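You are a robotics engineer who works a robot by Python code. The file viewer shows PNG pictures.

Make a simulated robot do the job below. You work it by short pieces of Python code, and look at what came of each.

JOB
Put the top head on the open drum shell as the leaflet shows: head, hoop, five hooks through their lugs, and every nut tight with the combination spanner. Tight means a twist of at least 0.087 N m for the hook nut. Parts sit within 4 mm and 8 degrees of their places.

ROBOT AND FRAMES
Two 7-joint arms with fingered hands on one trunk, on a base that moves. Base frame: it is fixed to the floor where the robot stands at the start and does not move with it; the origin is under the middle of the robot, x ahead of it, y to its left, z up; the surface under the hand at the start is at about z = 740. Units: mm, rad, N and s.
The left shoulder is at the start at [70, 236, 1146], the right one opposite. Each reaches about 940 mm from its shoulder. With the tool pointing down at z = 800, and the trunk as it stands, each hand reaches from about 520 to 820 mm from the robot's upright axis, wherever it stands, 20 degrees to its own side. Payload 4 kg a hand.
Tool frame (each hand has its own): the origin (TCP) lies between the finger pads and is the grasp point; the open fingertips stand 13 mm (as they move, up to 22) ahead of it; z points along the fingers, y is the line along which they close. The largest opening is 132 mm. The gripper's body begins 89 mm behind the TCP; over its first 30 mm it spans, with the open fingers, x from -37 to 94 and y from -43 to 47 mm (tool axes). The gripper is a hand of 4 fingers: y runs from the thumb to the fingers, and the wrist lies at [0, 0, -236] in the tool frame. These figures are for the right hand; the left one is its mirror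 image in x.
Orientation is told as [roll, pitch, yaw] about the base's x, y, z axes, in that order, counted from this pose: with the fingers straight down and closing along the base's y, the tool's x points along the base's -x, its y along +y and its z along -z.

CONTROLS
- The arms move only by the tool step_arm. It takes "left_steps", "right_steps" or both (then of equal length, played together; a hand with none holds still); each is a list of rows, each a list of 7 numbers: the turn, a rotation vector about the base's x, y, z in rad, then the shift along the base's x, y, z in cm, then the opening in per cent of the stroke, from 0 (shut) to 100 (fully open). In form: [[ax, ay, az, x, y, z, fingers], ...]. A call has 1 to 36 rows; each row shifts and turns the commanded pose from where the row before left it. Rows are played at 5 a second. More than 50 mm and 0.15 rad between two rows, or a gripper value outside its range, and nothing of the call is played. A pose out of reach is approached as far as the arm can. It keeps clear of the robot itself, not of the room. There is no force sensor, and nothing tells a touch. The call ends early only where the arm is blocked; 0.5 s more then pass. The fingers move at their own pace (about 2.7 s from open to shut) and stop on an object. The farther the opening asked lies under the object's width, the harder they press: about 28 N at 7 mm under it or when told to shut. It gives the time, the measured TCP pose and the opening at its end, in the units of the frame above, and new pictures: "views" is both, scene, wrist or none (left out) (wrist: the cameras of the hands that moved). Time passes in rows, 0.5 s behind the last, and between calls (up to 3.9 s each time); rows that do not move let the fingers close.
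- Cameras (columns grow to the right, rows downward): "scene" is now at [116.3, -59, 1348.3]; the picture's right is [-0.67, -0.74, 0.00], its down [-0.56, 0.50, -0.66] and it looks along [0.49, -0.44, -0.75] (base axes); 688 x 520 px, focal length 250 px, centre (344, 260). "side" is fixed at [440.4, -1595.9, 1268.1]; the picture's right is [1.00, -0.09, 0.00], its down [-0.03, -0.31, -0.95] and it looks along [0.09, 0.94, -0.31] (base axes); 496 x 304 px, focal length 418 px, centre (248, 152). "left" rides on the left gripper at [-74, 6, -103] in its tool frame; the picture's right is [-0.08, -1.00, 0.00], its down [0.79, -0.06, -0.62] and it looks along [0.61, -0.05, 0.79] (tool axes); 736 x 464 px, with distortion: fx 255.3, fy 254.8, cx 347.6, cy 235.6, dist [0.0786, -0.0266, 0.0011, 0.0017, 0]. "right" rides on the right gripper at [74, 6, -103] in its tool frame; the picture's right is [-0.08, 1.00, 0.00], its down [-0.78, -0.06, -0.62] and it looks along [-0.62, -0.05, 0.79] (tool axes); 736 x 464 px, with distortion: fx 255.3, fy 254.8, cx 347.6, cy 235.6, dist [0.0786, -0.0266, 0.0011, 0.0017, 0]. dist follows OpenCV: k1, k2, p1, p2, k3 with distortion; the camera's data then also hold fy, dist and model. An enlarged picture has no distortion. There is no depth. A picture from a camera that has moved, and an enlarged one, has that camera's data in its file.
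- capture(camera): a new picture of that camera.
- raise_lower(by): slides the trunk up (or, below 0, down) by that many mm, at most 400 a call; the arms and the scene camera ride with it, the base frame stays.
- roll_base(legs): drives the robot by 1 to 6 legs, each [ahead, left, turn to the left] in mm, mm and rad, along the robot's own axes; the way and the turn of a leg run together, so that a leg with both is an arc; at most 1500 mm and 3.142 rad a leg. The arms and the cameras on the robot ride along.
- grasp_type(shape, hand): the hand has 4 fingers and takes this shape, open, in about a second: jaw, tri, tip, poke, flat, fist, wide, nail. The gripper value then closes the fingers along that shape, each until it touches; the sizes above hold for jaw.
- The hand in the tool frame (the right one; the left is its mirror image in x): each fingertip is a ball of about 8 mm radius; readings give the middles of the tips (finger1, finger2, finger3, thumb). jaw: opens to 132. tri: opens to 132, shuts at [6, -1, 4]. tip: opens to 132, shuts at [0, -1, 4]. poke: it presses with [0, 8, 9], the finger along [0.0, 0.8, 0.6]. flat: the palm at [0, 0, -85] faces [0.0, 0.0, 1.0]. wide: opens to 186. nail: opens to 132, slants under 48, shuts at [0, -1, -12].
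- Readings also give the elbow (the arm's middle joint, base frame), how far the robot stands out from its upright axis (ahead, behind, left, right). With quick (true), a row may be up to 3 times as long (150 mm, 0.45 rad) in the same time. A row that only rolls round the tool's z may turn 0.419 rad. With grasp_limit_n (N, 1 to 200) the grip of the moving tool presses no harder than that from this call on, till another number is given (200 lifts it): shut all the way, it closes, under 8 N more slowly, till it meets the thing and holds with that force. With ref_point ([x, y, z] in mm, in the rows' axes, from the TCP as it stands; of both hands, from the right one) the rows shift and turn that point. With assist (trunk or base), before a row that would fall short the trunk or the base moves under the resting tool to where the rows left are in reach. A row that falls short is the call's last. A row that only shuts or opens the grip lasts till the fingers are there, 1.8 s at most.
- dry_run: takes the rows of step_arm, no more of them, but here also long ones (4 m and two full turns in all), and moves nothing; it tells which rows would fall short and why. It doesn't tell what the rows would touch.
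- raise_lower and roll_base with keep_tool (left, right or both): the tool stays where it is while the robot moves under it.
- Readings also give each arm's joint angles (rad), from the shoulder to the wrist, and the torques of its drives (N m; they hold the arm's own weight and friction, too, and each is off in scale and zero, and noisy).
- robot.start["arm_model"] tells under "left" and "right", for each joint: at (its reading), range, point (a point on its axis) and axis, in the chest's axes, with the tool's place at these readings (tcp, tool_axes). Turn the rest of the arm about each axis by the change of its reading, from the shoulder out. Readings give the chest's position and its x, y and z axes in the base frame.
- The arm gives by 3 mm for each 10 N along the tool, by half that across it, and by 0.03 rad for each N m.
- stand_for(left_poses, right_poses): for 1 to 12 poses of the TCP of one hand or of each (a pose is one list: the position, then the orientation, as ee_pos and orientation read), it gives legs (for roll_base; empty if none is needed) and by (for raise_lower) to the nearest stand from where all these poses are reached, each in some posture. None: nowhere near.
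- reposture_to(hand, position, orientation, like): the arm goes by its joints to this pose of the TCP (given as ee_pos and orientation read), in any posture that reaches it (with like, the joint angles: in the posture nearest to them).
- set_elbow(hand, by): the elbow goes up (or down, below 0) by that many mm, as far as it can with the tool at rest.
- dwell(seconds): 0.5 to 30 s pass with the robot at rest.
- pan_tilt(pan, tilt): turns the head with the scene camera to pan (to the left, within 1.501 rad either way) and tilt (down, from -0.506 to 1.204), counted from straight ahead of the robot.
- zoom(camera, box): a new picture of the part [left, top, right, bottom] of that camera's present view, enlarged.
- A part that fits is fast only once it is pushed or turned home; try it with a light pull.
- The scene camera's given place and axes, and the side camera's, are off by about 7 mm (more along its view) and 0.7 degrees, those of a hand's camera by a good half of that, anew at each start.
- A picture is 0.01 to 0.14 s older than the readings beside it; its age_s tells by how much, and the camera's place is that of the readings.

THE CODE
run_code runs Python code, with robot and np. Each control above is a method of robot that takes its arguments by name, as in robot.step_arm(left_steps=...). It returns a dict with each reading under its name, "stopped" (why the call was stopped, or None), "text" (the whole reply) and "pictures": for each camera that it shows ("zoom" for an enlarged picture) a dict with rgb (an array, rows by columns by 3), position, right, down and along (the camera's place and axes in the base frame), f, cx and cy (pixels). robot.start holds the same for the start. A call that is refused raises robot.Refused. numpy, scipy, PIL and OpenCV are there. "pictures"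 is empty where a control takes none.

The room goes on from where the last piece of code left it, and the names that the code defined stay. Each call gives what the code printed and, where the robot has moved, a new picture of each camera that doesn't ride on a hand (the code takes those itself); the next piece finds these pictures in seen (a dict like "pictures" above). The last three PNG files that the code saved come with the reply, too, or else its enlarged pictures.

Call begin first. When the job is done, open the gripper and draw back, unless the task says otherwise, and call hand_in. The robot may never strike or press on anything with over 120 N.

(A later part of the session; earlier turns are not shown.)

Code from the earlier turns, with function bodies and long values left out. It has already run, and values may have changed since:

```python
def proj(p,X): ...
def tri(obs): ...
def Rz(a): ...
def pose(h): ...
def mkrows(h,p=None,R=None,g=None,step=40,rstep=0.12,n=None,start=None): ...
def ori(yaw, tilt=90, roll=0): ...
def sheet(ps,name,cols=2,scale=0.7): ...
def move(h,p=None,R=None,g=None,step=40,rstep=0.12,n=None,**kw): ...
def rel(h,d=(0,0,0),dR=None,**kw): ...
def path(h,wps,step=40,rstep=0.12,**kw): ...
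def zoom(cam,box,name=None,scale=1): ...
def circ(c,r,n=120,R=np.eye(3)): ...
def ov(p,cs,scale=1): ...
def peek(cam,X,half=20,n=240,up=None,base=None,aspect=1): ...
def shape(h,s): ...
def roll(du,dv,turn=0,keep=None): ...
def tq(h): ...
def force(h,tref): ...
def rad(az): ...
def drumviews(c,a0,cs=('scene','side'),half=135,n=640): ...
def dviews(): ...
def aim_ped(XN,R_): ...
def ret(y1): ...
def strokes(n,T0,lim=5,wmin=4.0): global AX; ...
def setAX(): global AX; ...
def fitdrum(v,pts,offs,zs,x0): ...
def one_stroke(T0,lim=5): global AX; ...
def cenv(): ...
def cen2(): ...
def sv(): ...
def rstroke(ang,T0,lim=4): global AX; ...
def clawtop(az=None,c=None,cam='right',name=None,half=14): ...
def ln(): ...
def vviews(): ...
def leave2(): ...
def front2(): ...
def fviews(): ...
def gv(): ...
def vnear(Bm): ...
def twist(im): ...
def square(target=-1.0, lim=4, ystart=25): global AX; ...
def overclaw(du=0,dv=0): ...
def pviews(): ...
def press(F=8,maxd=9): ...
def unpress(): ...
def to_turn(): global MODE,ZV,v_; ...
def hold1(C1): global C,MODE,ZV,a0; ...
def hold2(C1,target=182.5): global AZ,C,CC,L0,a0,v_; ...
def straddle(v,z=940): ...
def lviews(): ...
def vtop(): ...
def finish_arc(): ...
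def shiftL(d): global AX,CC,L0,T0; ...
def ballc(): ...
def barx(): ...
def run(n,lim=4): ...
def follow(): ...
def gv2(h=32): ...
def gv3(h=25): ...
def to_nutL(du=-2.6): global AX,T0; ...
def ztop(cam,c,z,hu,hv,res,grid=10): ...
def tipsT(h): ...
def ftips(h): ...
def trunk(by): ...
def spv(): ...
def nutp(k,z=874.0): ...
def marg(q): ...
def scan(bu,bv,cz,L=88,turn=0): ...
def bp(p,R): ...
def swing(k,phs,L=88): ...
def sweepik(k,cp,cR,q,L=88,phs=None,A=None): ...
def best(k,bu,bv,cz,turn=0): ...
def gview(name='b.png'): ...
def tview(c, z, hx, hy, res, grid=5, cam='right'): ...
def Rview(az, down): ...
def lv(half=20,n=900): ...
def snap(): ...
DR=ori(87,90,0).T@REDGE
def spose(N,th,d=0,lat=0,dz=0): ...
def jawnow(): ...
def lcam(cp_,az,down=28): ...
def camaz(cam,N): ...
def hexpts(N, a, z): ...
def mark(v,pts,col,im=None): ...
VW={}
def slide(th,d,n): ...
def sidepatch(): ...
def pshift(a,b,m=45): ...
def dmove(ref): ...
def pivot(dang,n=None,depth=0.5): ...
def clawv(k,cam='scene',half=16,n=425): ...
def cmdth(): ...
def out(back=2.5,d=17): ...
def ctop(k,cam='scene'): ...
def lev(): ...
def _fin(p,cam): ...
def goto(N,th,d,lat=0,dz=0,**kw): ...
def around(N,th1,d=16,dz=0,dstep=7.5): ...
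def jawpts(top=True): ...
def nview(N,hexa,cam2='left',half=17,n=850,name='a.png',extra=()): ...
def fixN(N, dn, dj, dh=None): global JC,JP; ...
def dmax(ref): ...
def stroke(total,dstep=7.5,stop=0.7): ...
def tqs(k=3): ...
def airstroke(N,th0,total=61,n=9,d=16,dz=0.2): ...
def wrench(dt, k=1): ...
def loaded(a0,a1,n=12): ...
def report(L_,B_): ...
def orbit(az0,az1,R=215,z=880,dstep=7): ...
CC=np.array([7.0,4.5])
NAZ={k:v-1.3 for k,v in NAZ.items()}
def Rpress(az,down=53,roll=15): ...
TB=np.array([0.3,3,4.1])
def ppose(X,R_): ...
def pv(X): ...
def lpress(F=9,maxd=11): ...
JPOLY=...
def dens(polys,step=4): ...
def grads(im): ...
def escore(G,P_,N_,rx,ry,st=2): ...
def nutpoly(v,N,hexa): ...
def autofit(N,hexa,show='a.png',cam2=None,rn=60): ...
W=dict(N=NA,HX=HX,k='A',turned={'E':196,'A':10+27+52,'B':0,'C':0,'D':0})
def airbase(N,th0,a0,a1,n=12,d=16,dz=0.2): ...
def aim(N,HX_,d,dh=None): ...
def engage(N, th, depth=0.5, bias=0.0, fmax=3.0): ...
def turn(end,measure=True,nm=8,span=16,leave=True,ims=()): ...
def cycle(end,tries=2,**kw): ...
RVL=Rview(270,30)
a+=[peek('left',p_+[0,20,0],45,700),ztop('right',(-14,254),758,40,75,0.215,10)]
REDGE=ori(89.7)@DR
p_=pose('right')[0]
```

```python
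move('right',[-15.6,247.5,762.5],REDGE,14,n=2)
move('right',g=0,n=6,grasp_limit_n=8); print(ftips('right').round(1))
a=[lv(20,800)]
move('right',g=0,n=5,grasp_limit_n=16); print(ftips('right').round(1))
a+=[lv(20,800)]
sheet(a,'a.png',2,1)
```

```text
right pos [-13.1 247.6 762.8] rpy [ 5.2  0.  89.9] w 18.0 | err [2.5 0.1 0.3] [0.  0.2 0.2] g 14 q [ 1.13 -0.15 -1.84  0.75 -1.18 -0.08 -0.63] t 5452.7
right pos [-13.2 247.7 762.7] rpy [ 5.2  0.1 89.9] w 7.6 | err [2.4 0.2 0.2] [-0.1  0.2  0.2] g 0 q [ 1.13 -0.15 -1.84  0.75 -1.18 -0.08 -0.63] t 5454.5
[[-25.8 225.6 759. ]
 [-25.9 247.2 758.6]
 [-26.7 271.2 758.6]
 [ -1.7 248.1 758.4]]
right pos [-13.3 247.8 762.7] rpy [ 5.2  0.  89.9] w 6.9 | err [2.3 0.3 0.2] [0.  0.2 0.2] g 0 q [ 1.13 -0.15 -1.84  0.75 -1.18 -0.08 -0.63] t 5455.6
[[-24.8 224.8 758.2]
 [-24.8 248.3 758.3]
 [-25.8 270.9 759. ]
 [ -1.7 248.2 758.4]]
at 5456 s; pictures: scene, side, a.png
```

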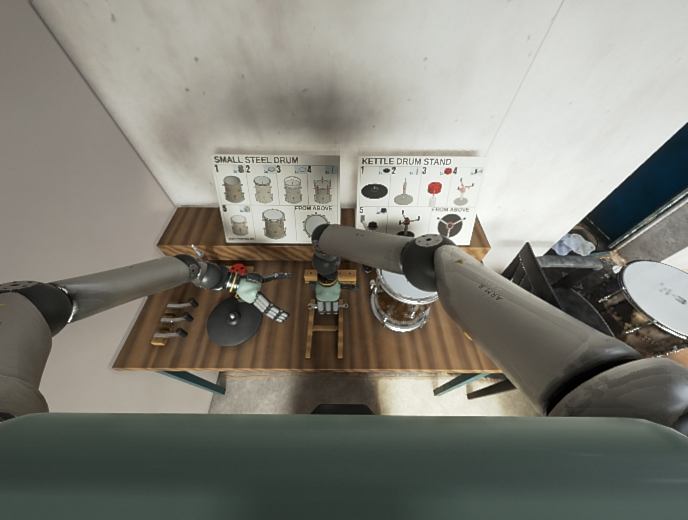

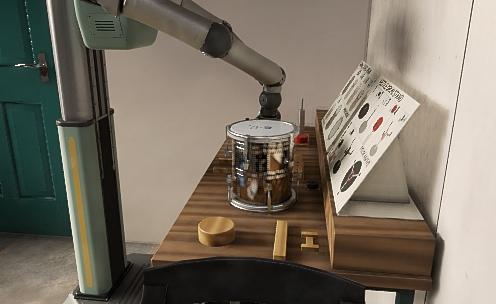

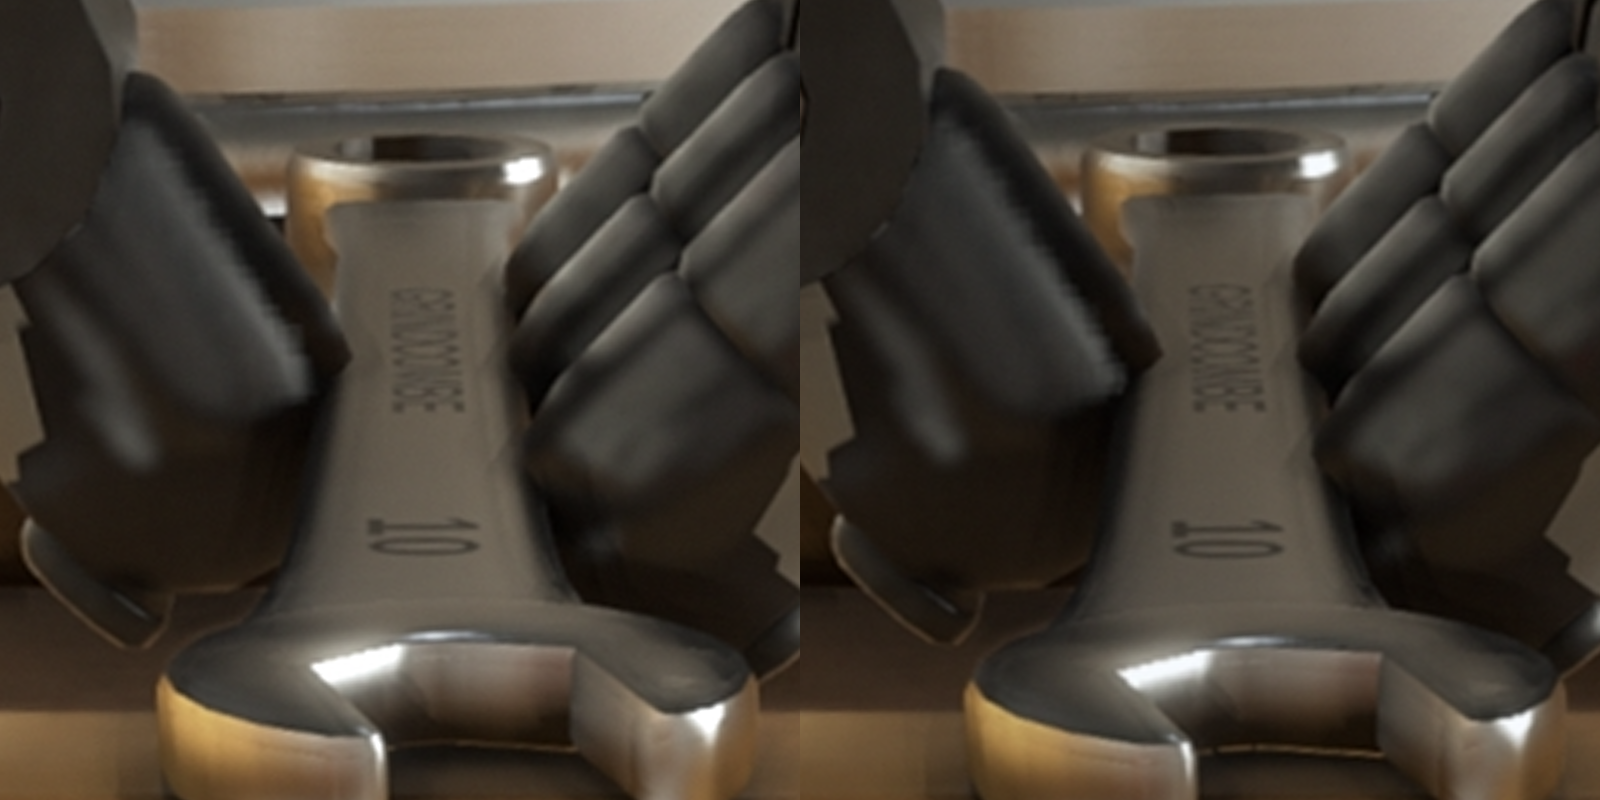

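```python
rel('right',[0,0,15],step=4)
USECMD=True
JC=np.array([68.5,2.3,-5.0]); JP=np.array([[76.3,-1.23],[73,9.36],[66,-3.91],[63,6.36]]); JA=15.6
print(JPOLY)
def jview(cams=('right','left'),half=17,n=850):
    J_,th_=jawnow(); ims=[]
    for cam in cams:
        v=peek(cam,J_+[0,0,2],half,n); VW[cam]=v; im=mark(v,jawpts(True),(255,0,255))
        if cam!='right': im=mark(v,jawpts(False),(255,0,0),im)
        ims.append(im); print(cam,proj(v,jawpts()).round(0).tolist())
    return ims
sheet(jview(),'a.png',2,1)
```

```text
right pos [-13.6 246.9 777.4] rpy [ 5.2  0.1 89.9] w 6.9 | err [ 2.  -0.6 -0.1] [-0.1  0.2  0.2] g 0 q [ 1.16 -0.12 -1.82  0.82 -1.2  -0.1  -0.6 ] t 5456.9
[[(296, 468), (262, 473), (218, 511), (190, 556), (181, 600)], [(569, 432), (610, 434), (668, 455), (725, 497), (762, 545), (777, 595)], [(301, 478), (349, 628), (445, 646), (520, 648), (625, 591), (574, 445)], [(345, 745), (440, 762), (520, 765), (620, 748)], [(303, 765), (307, 820)], [(724, 770), (714, 820)]]
right [[522.0, 313.0], [259.0, 350.0], [577.0, 465.0], [311.0, 501.0]]
left [[333.0, 459.0], [605.0, 442.0], [271.0, 409.0], [523.0, 396.0]]
at 5457 s; pictures: scene, side, a.png
```

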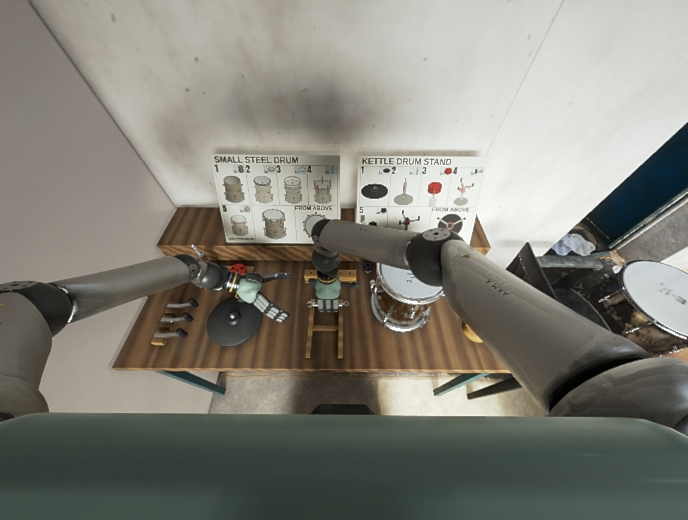

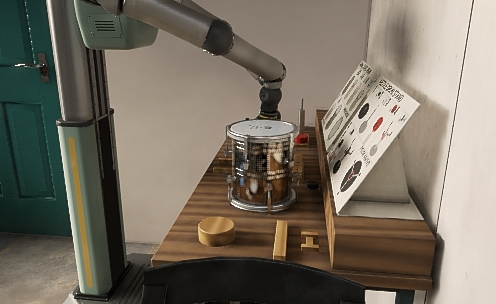

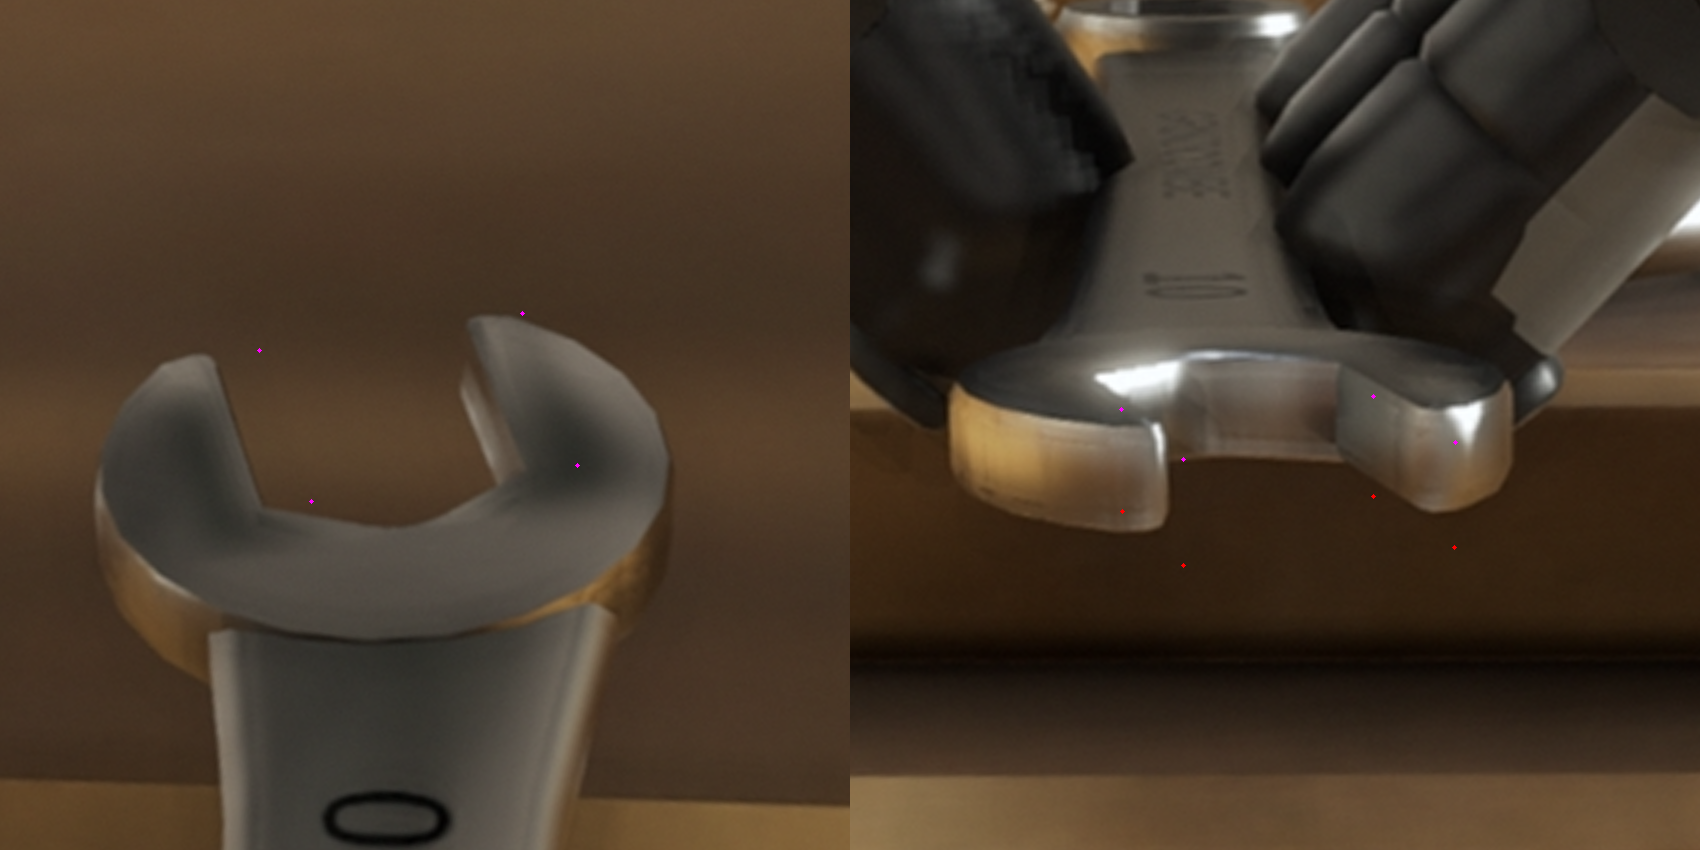

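```python
dJ=np.array([-1.0,2.0,0.5]); JC=JC+dJ; JP=JP+dJ[:2]; JA=16.2
JC0=JC.copy()
print(W); print(TB)
```

```text
{'N': array([-99.076,   6.055, 874.367]), 'HX': 173.5, 'k': 'A', 'turned': {'E': 196, 'A': 206.5, 'B': 0, 'C': 0, 'D': 0}, 'log': [('A', 146, np.float64(0.1)), ('A', 206, np.float64(0.156))]}
[0.3 3.  4.1]
at 5457 s; pictures: none, as the robot has not moved
```

```python
move('left',[-60,450,950],RVL,step=30)
move('right',[-30,255,885],None,step=15)
move('right',[-90,235,885],ori(0)@DR,step=15,rstep=0.1)
move('right',np.r_[CC,880]+rad(140)*225,ori(-40)@DR,step=15,rstep=0.1)
orbit(140,180,R=225)
zs=zoom('side',[300,40,460,240],'a.png',2); zc=zoom('scene',[335,135,505,265],'b.png',1.5)
sheet([ctop(k) for k in 'ABCDE'],'c.png',3,1)
print(zs['rgb'].shape,zc['rgb'].shape)
```

```text
left pos [-63.1 448.3 948.6] rpy [-0.2 60.  89.8] w 131.7 | err [-3.1 -1.7 -1.4] [ 0.  -0.1 -0.1] g 100 q [ 1.07  1.23 -1.62  1.62 -0.63  0.79 -1.09] t 5458.3
right pos [-27.7 255.5 885.6] rpy [ 5.1  0.1 89.9] w 6.7 | err [2.3 0.5 0.6] [-0.1  0.1  0.2] g 0 q [ 1.43 -0.04 -1.89  1.24 -1.25  0.06 -0.27] t 5460.2
right pos [-87.3 234.  884.6] rpy [ 5.4  0.1 -0.1] w 6.7 | err [ 2.7 -1.  -0.4] [ 0.4  0.1 -0.1] g 0 q [ 1.35  0.18 -1.79  1.68 -1.23 -0.23  1.47] t 5463.9
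right pos [-161.7  148.3  881.3] rpy [  5.2   0.1 -40.1] w 7.0 | err [ 3.7 -0.9  1.3] [ 0.2 -0.1 -0.1] g 0 q [ 1.36  0.39 -1.91  2.08 -1.23 -0.44  2.35] t 5466.1
right pos [-214.7    5.   882. ] rpy [5.2 0.1 0.1] w 7.0 | err [3.3 0.5 2. ] [0.2 0.1 0.1] g 0 q [ 1.4   0.9  -2.06  2.32 -1.06 -0.48  1.3 ] t 5468.1
(304, 496, 3) (520, 688, 3)
at 5468 s; pictures: scene, side, a.png, b.png, c.png
```

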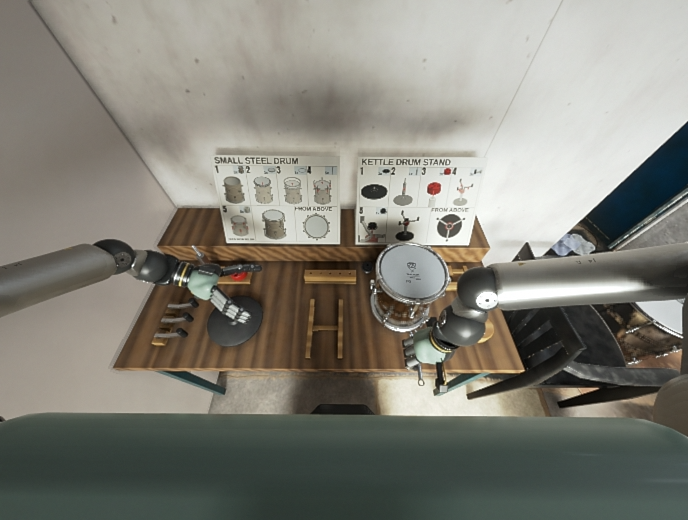

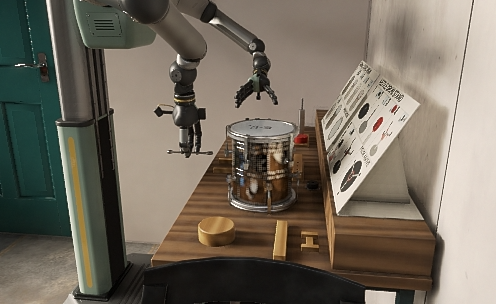

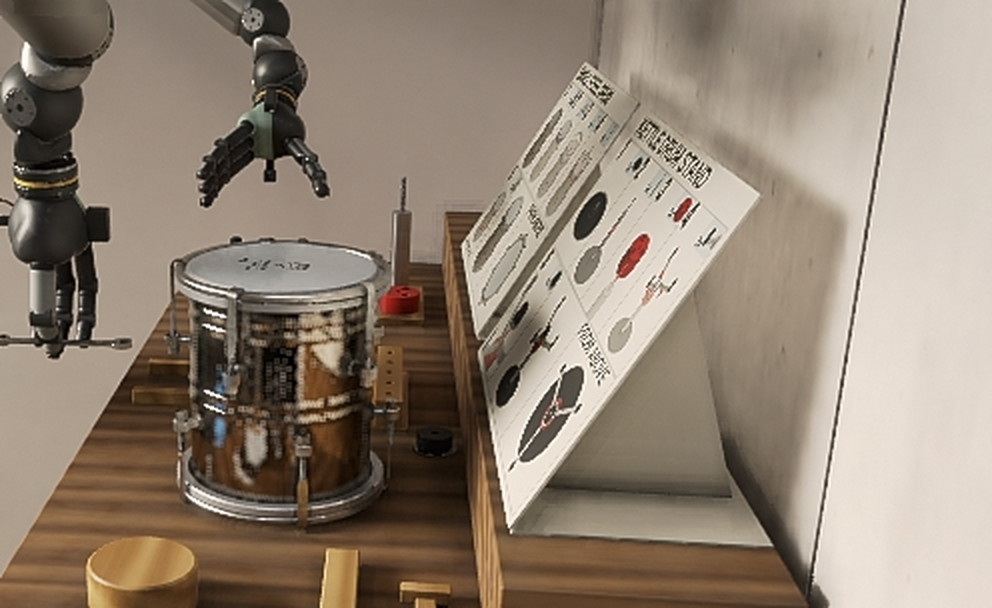

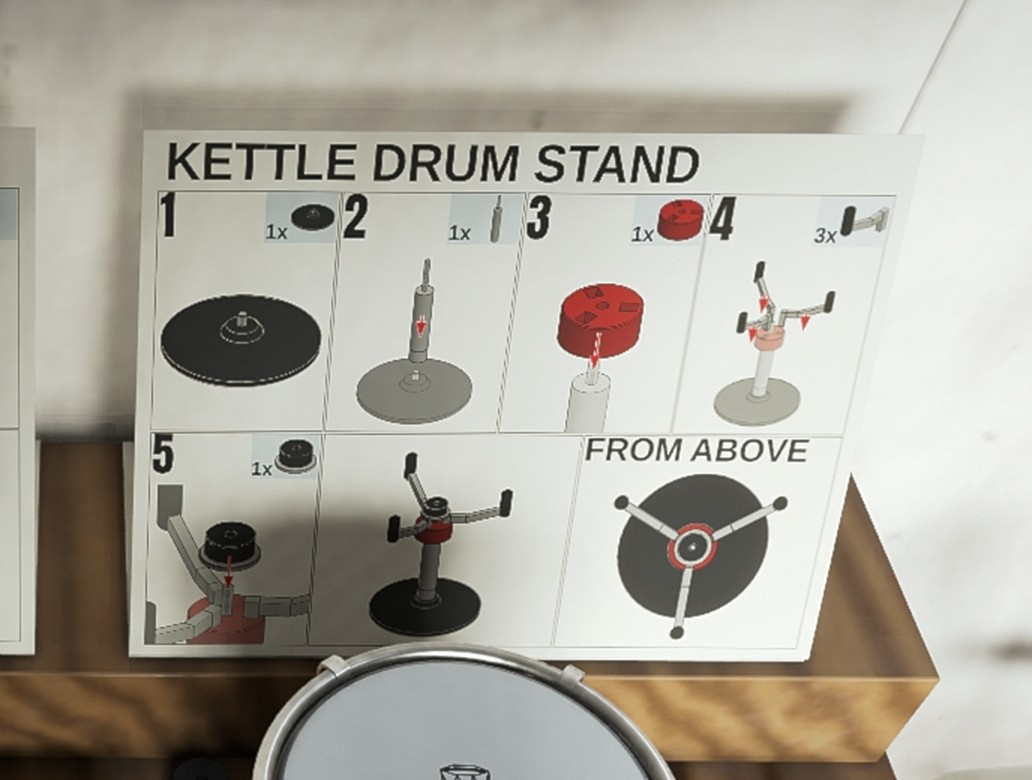

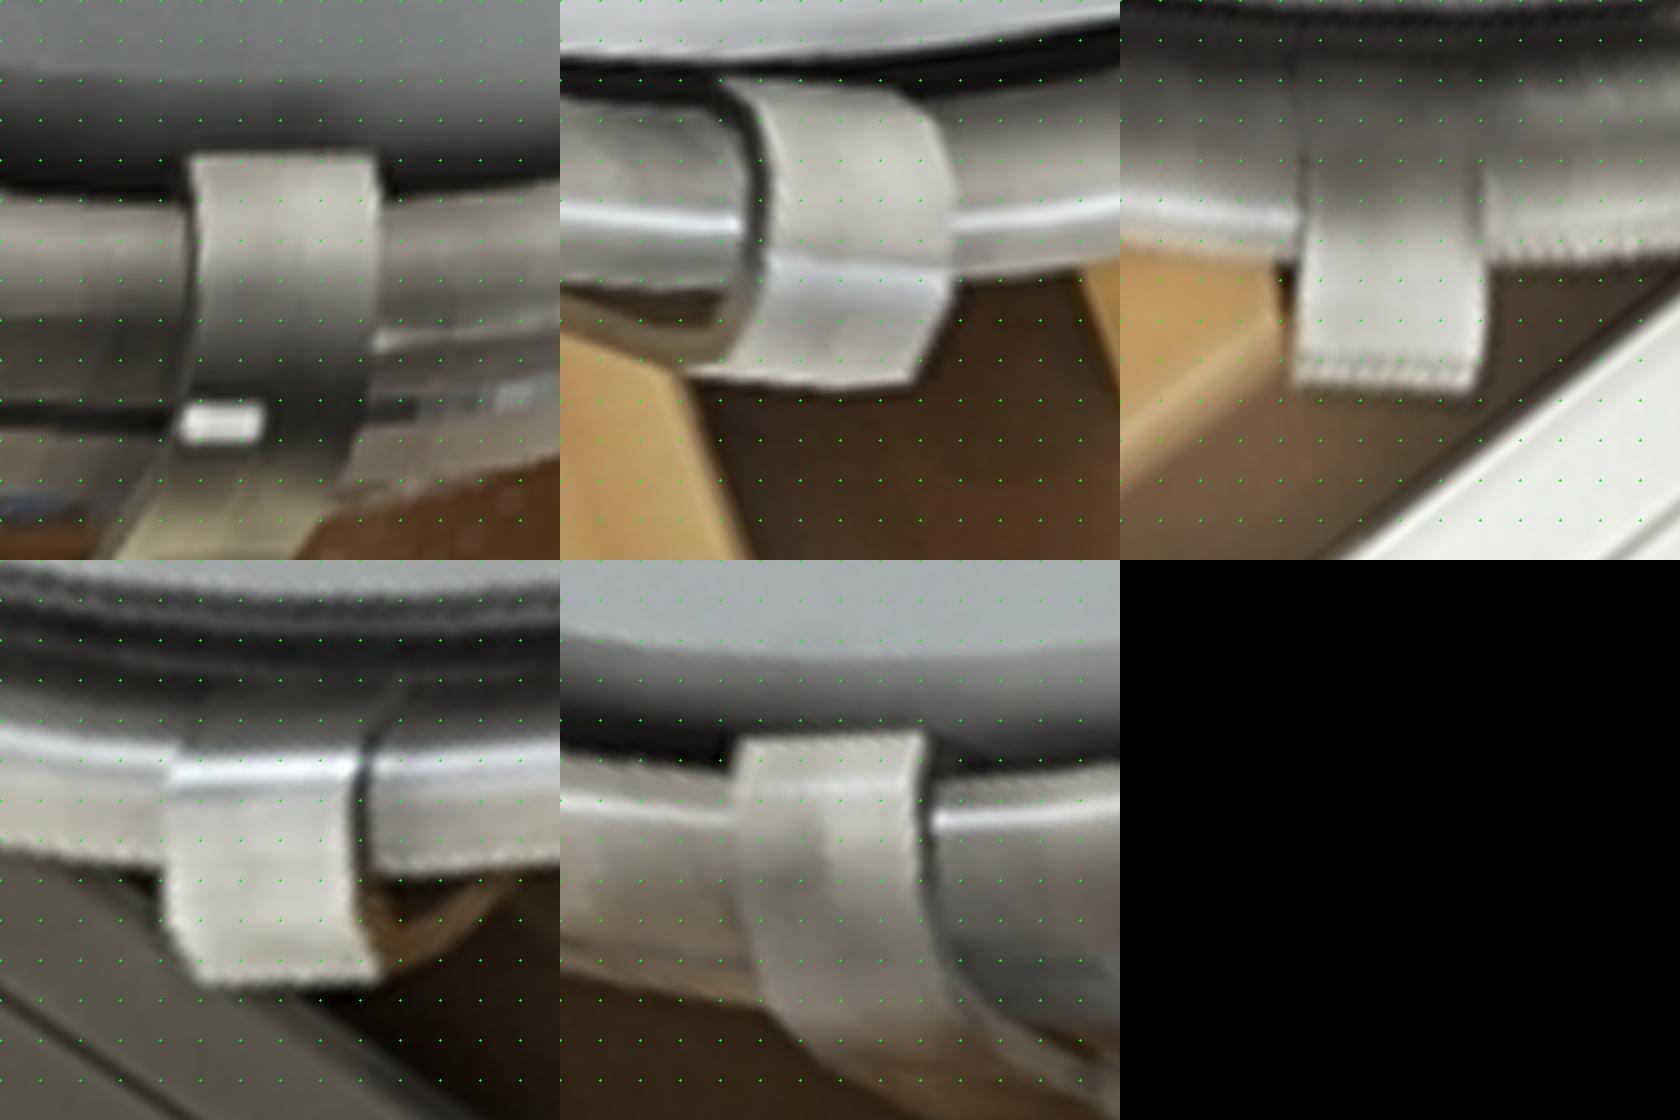

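```python
L1=tri([(zs,757/2,193/2),(zc,925/1.5,136/1.5)]);L2=tri([(zs,510/2,530/2),(zc,808/1.5,660/1.5)]);L3=tri([(zs,640/2,108/2),(zc,144/1.5,130/1.5)])
for L_ in (L1,L2,L3): print(L_[0].round(0),L_[1].round(1))
sl=(L1[0][0]-L2[0][0])/(L1[0][2]-L2[0][2]); uL=lambda z:L2[0][0]+sl*(z-L2[0][2])
print('lean',np.degrees(np.arctan(sl)),'u at 870',uL(870),'u at 965',uL(965))
for k,hs in (('C',(296,323,350,380)),('D',(8,20,35,63,92))):
    for h_ in hs:
        for d_ in (0,16):
            p_,R_=spose(nutp(k,874.6),h_+180,d_); ringend=p_+R_@[63,0,4]; camp=p_+R_@[94,6,-103]
            print(k,h_,d_,'tcp',p_.round(0),'ring end',ringend.round(0),'gap %.0f'%(uL(870)-ringend[0]),'cam',camp.round(0),'gap %.0f'%(uL(968)-camp[0]))
```

```text
[ 353. -259. 1094.] [0.2 0.2]
[ 207. -262.  832.] [0.6 0.6]
[ 347.  159. 1096.] [1. 1.]
lean 29.256562792837915 u at 870 227.8037047568579 u at 965 281.0205562749856
C 296 0 tcp [ 107. -126.  879.] ring end [ 118. -188.  875.] gap 110 cam [ 126. -218.  982.] gap 156
C 296 16 tcp [ 114. -140.  879.] ring end [ 125. -202.  875.] gap 103 cam [ 133. -232.  982.] gap 149
C 323 0 tcp [ 135. -111.  879.] ring end [ 173. -162.  875.] gap 55 cam [ 194. -185.  982.] gap 89
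C 323 16 tcp [ 148. -121.  879.] ring end [ 186. -172.  875.] gap 42 cam [ 207. -194.  982.] gap 76
C 350 0 tcp [154. -86. 879.] ring end [ 210. -114.  875.] gap 17 cam [ 240. -125.  982.] gap 43
C 350 16 tcp [170. -89. 879.] ring end [ 226. -117.  875.] gap 2 cam [ 255. -127.  982.] gap 27
C 380 0 tcp [159. -51. 879.] ring end [222. -47. 875.] gap 6 cam [252. -42. 982.] gap 30
C 380 16 tcp [174. -46. 879.] ring end [237. -42. 875.] gap -9 cam [267. -36. 982.] gap 15
D 8 0 tcp [162.  60. 879.] ring end [224.  50. 875.] gap 4 cam [255.  49. 982.] gap 27
D 8 16 tcp [178.  62. 879.] ring end [240.  53. 875.] gap -12 cam [271.  51. 982.] gap 12
D 20 0 tcp [161.  74. 879.] ring end [224.  78. 875.] gap 3 cam [255.  83. 982.] gap 28
D 20 16 tcp [176.  79. 879.] ring end [239.  83. 875.] gap -12 cam [270.  88. 982.] gap 13
D 35 0 tcp [157.  91. 879.] ring end [217. 111. 875.] gap 11 cam [245. 124. 982.] gap 38
D 35 16 tcp [170. 100. 879.] ring end [230. 120. 875.] gap -2 cam [258. 133. 982.] gap 25
D 63 0 tcp [137. 117. 879.] ring end [181. 163. 875.] gap 47 cam [200. 188. 982.] gap 83
D 63 16 tcp [145. 131. 879.] ring end [188. 177. 875.] gap 40 cam [207. 202. 982.] gap 76
D 92 0 tcp [107. 132. 879.] ring end [123. 192. 875.] gap 105 cam [127. 223. 982.] gap 156
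D 92 16 tcp [106. 147. 879.] ring end [122. 208. 875.] gap 106 cam [126. 239. 982.] gap 156
at 5468 s; pictures: none, as the robot has not moved
```

```python
orbit(180,262,R=235)
LA=nutp('A',883.6)
RPL=ori(-12,45)
shape('left','tip'); move('left',g=25)
p1=LA-RPL[:,2]*90+[0,0,20]
rows,new_=mkrows('left',[-190,200,1000],RPL); rows2,_=mkrows('left',p1,RPL,start=new_); rows3,_=mkrows('left',LA,RPL,start=_)
d=robot.dry_run(left_steps=rows+rows2+rows3); print(len(rows+rows2+rows3),d['text'][:500])
```

```text
right pos [ -23.2 -227.8  878.7] rpy [ 5.4  0.2 81.8] w 6.4 | err [ 2.5  0.4 -1.3] [-0.2  0.4 -0.2] g 0 q [ 1.61  0.97 -2.17  1.49 -1.08  0.12 -0.9 ] t 5472.0
left pos [-62.1 448.5 950. ] rpy [-0.1 60.  89.8] w 32.7 | err [-2.1 -1.5  0. ] [-0.  -0.  -0.1] g 25 q [ 1.11  1.24 -1.67  1.62 -0.61  0.8  -1.08] t 5476.6
28 left hand would fall short: row 15, 16, 19, 20 (row 15: joint 4, 5 at its end (1 is at the shoulder); short by 7.0 mm and 0.052 rad; another posture of the arm reaches the last pose; with assist the robot looks for a place from which the rows are in reach)
left fingertips at the last pose, as now bent (base frame): [[544.0, -335.0, 906.0], [507.0, -399.0, 880.0], [514.0, -315.0, 876.0], [485.0, -444.0, 880.0]]
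at 5477 s; pictures: scene, side
```

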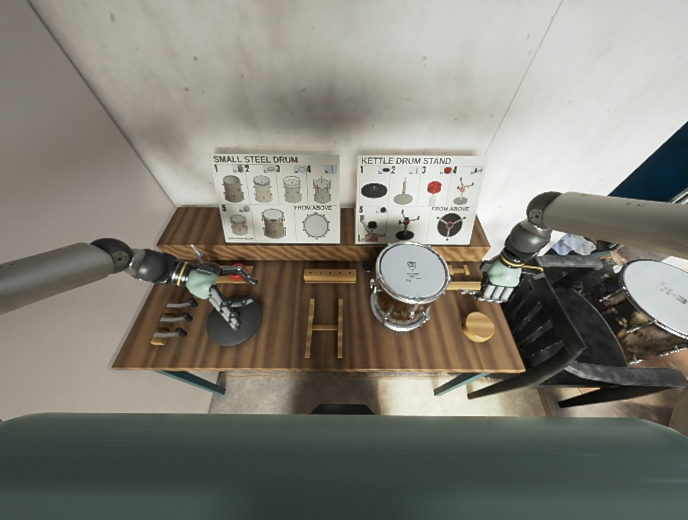

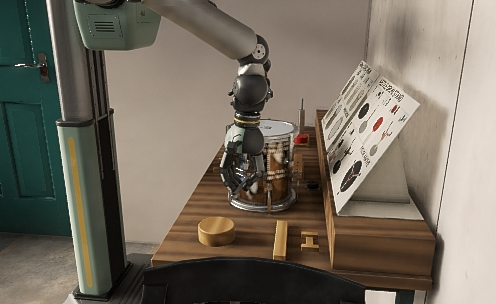

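```python
move('left',[-100,380,1020],ori(-40,55),step=35)
roll(-90,-120,keep='right')
rows,new_=mkrows('left',[-190,150,1000],RPL); rows2,_=mkrows('left',p1,RPL,start=new_); rows3,_=mkrows('left',LA,RPL,start=_); rows4,_=mkrows('left',LA+[-45,0,0],RPL,start=_)
d=robot.dry_run(left_steps=rows+rows2+rows3+rows4); print(len(rows+rows2+rows3),d['text'][:500])
sheet(drumviews(CC,NAZ['A']),'a.png',2,1)
```

```text
left pos [-101.8  378.  1020.3] rpy [  0.3 -34.8 -40.1] w 32.7 | err [-1.8 -2.   0.3] [ 0.4 -0.   0.1] g 25 q [ 1.51  1.31 -1.83  2.52 -0.79 -0.5  -2.88] t 5481.4
base (array([-608.529,   80.731]), np.float64(-0.14323944878270595))
left pos [-191.8  258.1 1020.3] rpy [  0.1 -34.8 -40. ] w 32.7 | err [0. 0. 0.] [0. 0. 0.] g 25 q [ 1.51  1.31 -1.83  2.52 -0.78 -0.5  -2.89] t 5485.2
right pos [ -22.9 -227.6  879.1] rpy [ 5.4  0.2 81.9] w 6.4 | err [0. 0. 0.] [0. 0. 0.] g 0 q [ 1.55  0.59 -2.11  1.21 -1.11  0.23 -0.76] t 5485.2
12 left hand would fall short: row 1, 2, 3, 4, 5 (row 1: joint 4 at its end (1 is at the shoulder); short by 19.0 mm and 0.087 rad; another posture of the arm reaches the last pose; with assist the robot looks for a place from which the rows are in reach)
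left fingertips at the last pose, as now bent (base frame): [[501.0, -321.0, 908.0], [464.0, -390.0, 880.0], [472.0, -306.0, 875.0], [443.0, -435.0, 880.0]]
at 5485 s; pictures: scene, side, a.png
```

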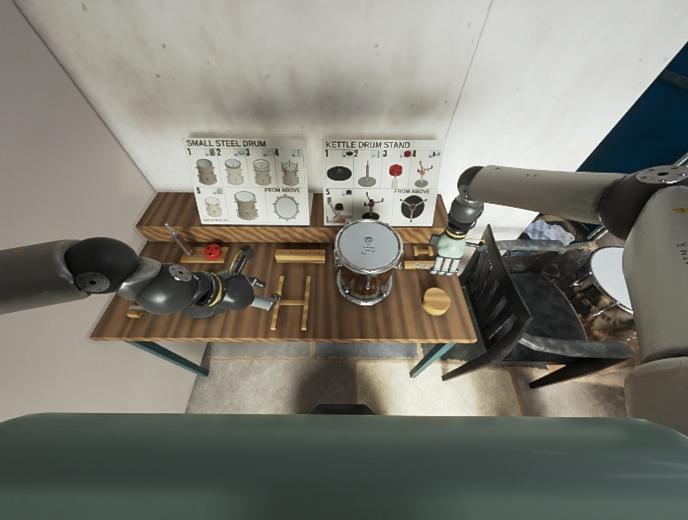

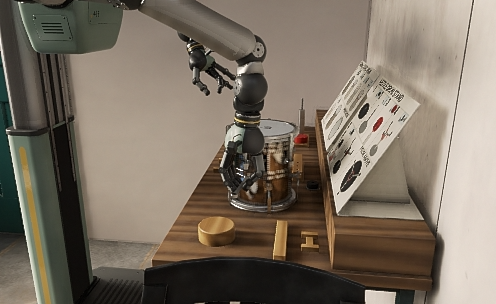

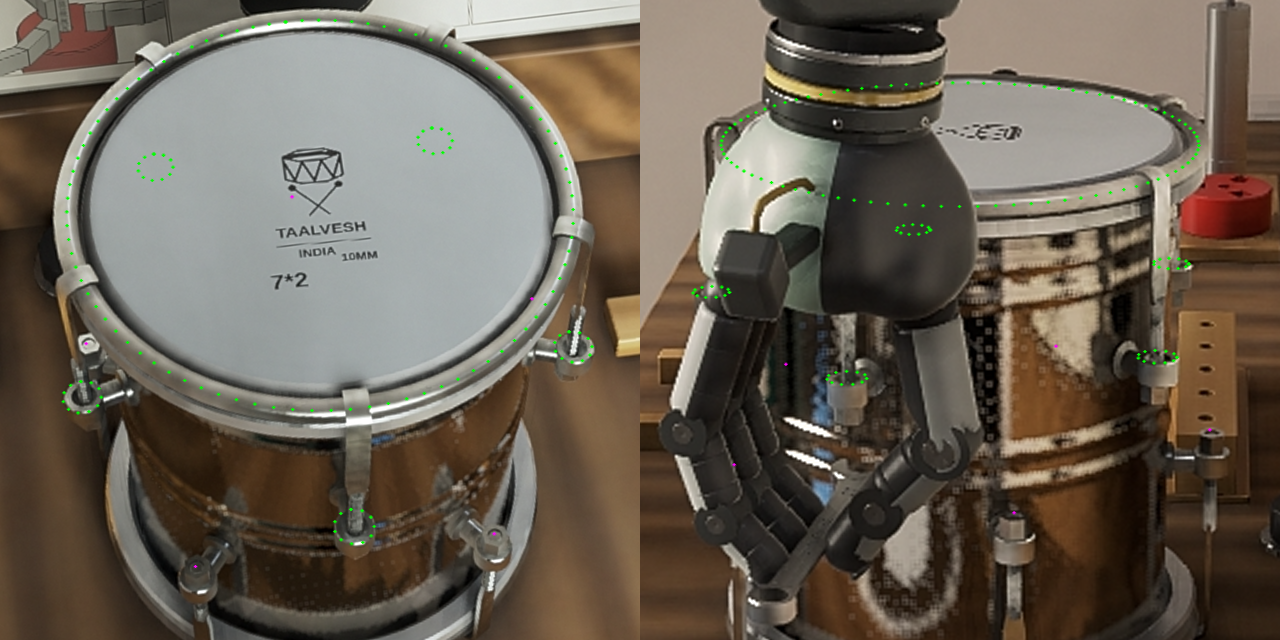

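```python
RPL=Rview(-12,45); p1=LA-RPL[:,2]*70+[-10,0,0]
wps=[([-120,280,980],ori(-60,55)@Rz(-60)),([-120,280,980],ori(-60,55)@Rz(60))]
for p_,R_ in wps:
    rows,_=mkrows('left',p_,R_); d=robot.dry_run(left_steps=rows); print(len(rows),d['text'][:200])
```

```text
7 every row is in reach
left fingertips at the last pose, as now bent (base frame): [[582.0, -61.0, 945.0], [542.0, -132.0, 963.0], [539.0, -54.0, 932.0], [529.0, -173.0, 989.0]]
12 left hand would fall short: row 2, 3, 4, 5, 6, 7, 8, 9, 10, 11, 12 (row 2: joint 4, 7 at its end (1 is at the shoulder); short by 7.0 mm and 0.105 rad; another posture of the arm reaches the last pose
at 5485 s; pictures: scene, side
```

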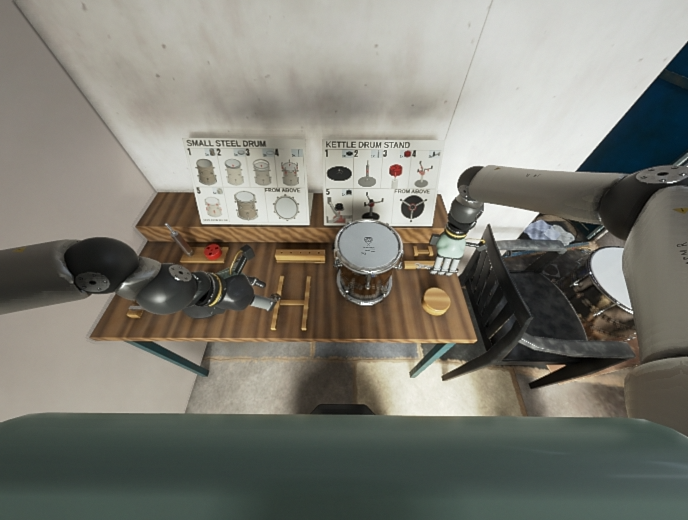

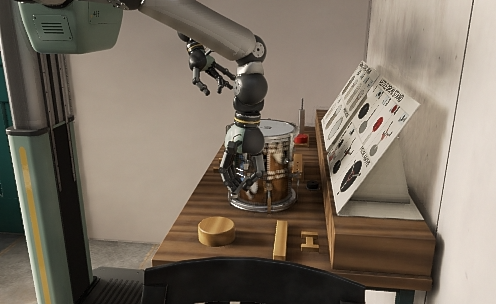

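```python
path('left',[([-120,280,980],ori(-60,55)@Rz(-60)),([-120,270,950],ori(-50,55)@Rz(-120)),([-130,250,930],ori(-40,55)@Rz(-179))],rstep=0.14)
rows,st=mkrows('left',[-165,110,935],Rview(-20,50)); rows2,st=mkrows('left',p1,RPL,start=st); rows3,st=mkrows('left',LA,RPL,start=st); rows4,st=mkrows('left',LA+[-45,0,0],RPL,start=st)
d=robot.dry_run(left_steps=rows+rows2+rows3+rows4); print(len(rows+rows2+rows3),d['text'][:500])
```

```text
left pos [-129.5  248.9  931.1] rpy [ -0.5  35.2 139. ] w 32.7 | err [ 0.5 -1.1  1.1] [-0.2 -0.   0.1] g 25 q [ 1.16  1.14 -1.7   2.19 -0.55 -0.51 -0.06] t 5490.5
9 every row is in reach
left fingertips at the last pose, as now bent (base frame): [[386.0, -492.0, 876.0], [444.0, -433.0, 881.0], [415.0, -507.0, 909.0], [465.0, -388.0, 881.0]]
at 5491 s; pictures: scene, side
```

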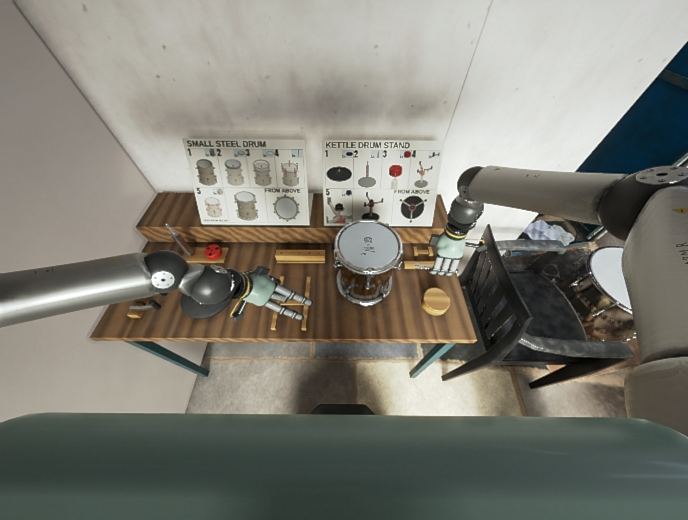

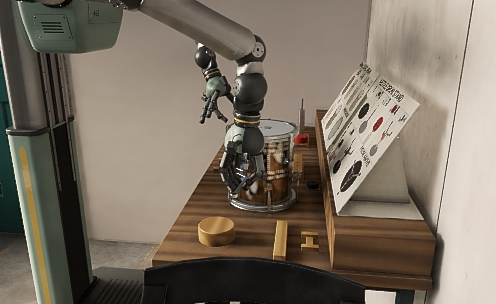

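```python
path('left',[([-175,110,935],Rview(-20,50)),(p1,RPL)],step=25)
move('left',LA-RPL[:,2]*26,RPL,22,step=10)
tp_=ftips('left')[[1,3]]; print(tp_.round(1),tp_.mean(0).round(1),LA.round(1))
ims=[]
for cam in ('left','scene','side'):
    v=peek(cam,LA,40,660); ims.append(ov(v,[circ(LA+[0,0,5],7.75,16),tp_+RPL[:,2]*22]))
sheet(ims,'a.png',3,1)
```

```text
left pos [-157.6   14.8  933.2] rpy [  0.1  44.9 168. ] w 33.2 | err [ 0.1 -2.4  0.1] [-0.   0.1 -0.1] g 25 q [ 0.65  0.24 -1.28  1.98 -1.25 -1.58  0.82] t 5493.1
left pos [-117.3    9.8  900.8] rpy [  0.1  44.9 167.9] w 27.2 | err [-0.  -0.9 -1.2] [-0.   0.1 -0.1] g 22 q [ 1.02  0.23 -1.68  1.84 -0.95 -1.33  0.93] t 5494.9
[[-118.3  -12.7  897.9]
 [-108.8   33.8  898.2]] [-113.6   10.5  898.1] [-99.3   6.9 883.6]
at 5495 s; pictures: scene, side, a.png
```

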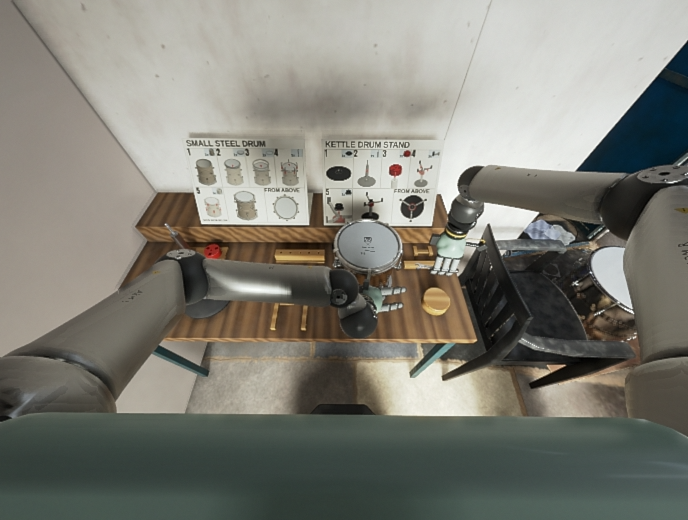

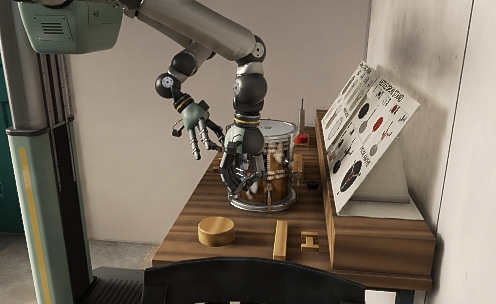

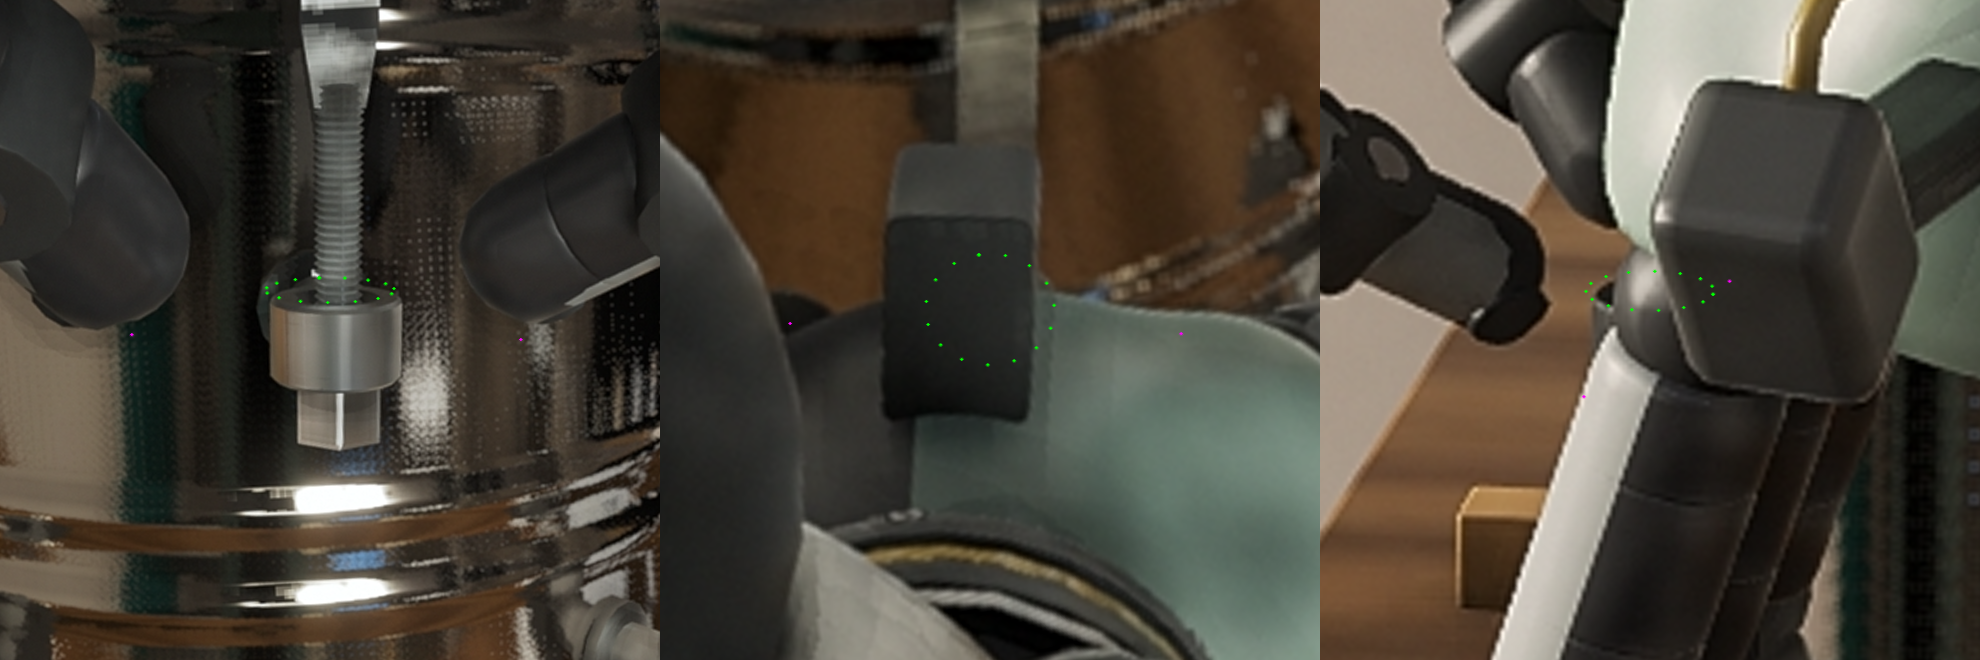

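```python
rel('left',RPL[:,2]*22+[0,-1,-0.5],step=6)
move('left',g=0,n=5,grasp_limit_n=16); t1=tq('left')
a=[peek('left',LA,40,660)]
rel('left',[-10,0,0],step=2); print(force('left',t1).round(1))
a+=[peek('left',LA+[-10,0,0],40,660)]
a+=drumviews(CC+[-9,0],NAZ['A'],n=660)
sheet(a,'a.png',2,1)
```

```text
left pos [-100.7    5.2  886.1] rpy [  0.1  44.9 167.9] w 27.2 | err [ 1.4 -1.3  0.2] [-0.   0.1 -0.1] g 22 q [ 1.1   0.2  -1.8   1.77 -0.81 -1.25  0.9 ] t 5496.2
left pos [-101.1    6.7  884.5] rpy [  0.2  44.7 167.9] w 0.0 | err [ 0.9  0.2 -1.4] [-0.1  0.3 -0.2] g 0 q [ 1.1   0.2  -1.8   1.77 -0.81 -1.25  0.9 ] t 5498.3
left pos [-111.1    4.9  885.5] rpy [  0.   44.9 167.9] w 0.0 | err [ 0.9 -1.6 -0.4] [ 0.   0.1 -0.1] g 0 q [ 1.07  0.21 -1.78  1.79 -0.83 -1.29  0.91] t 5502.0
[ 0.6 -0.5  4.3]
at 5506 s; pictures: scene, side, a.png
```

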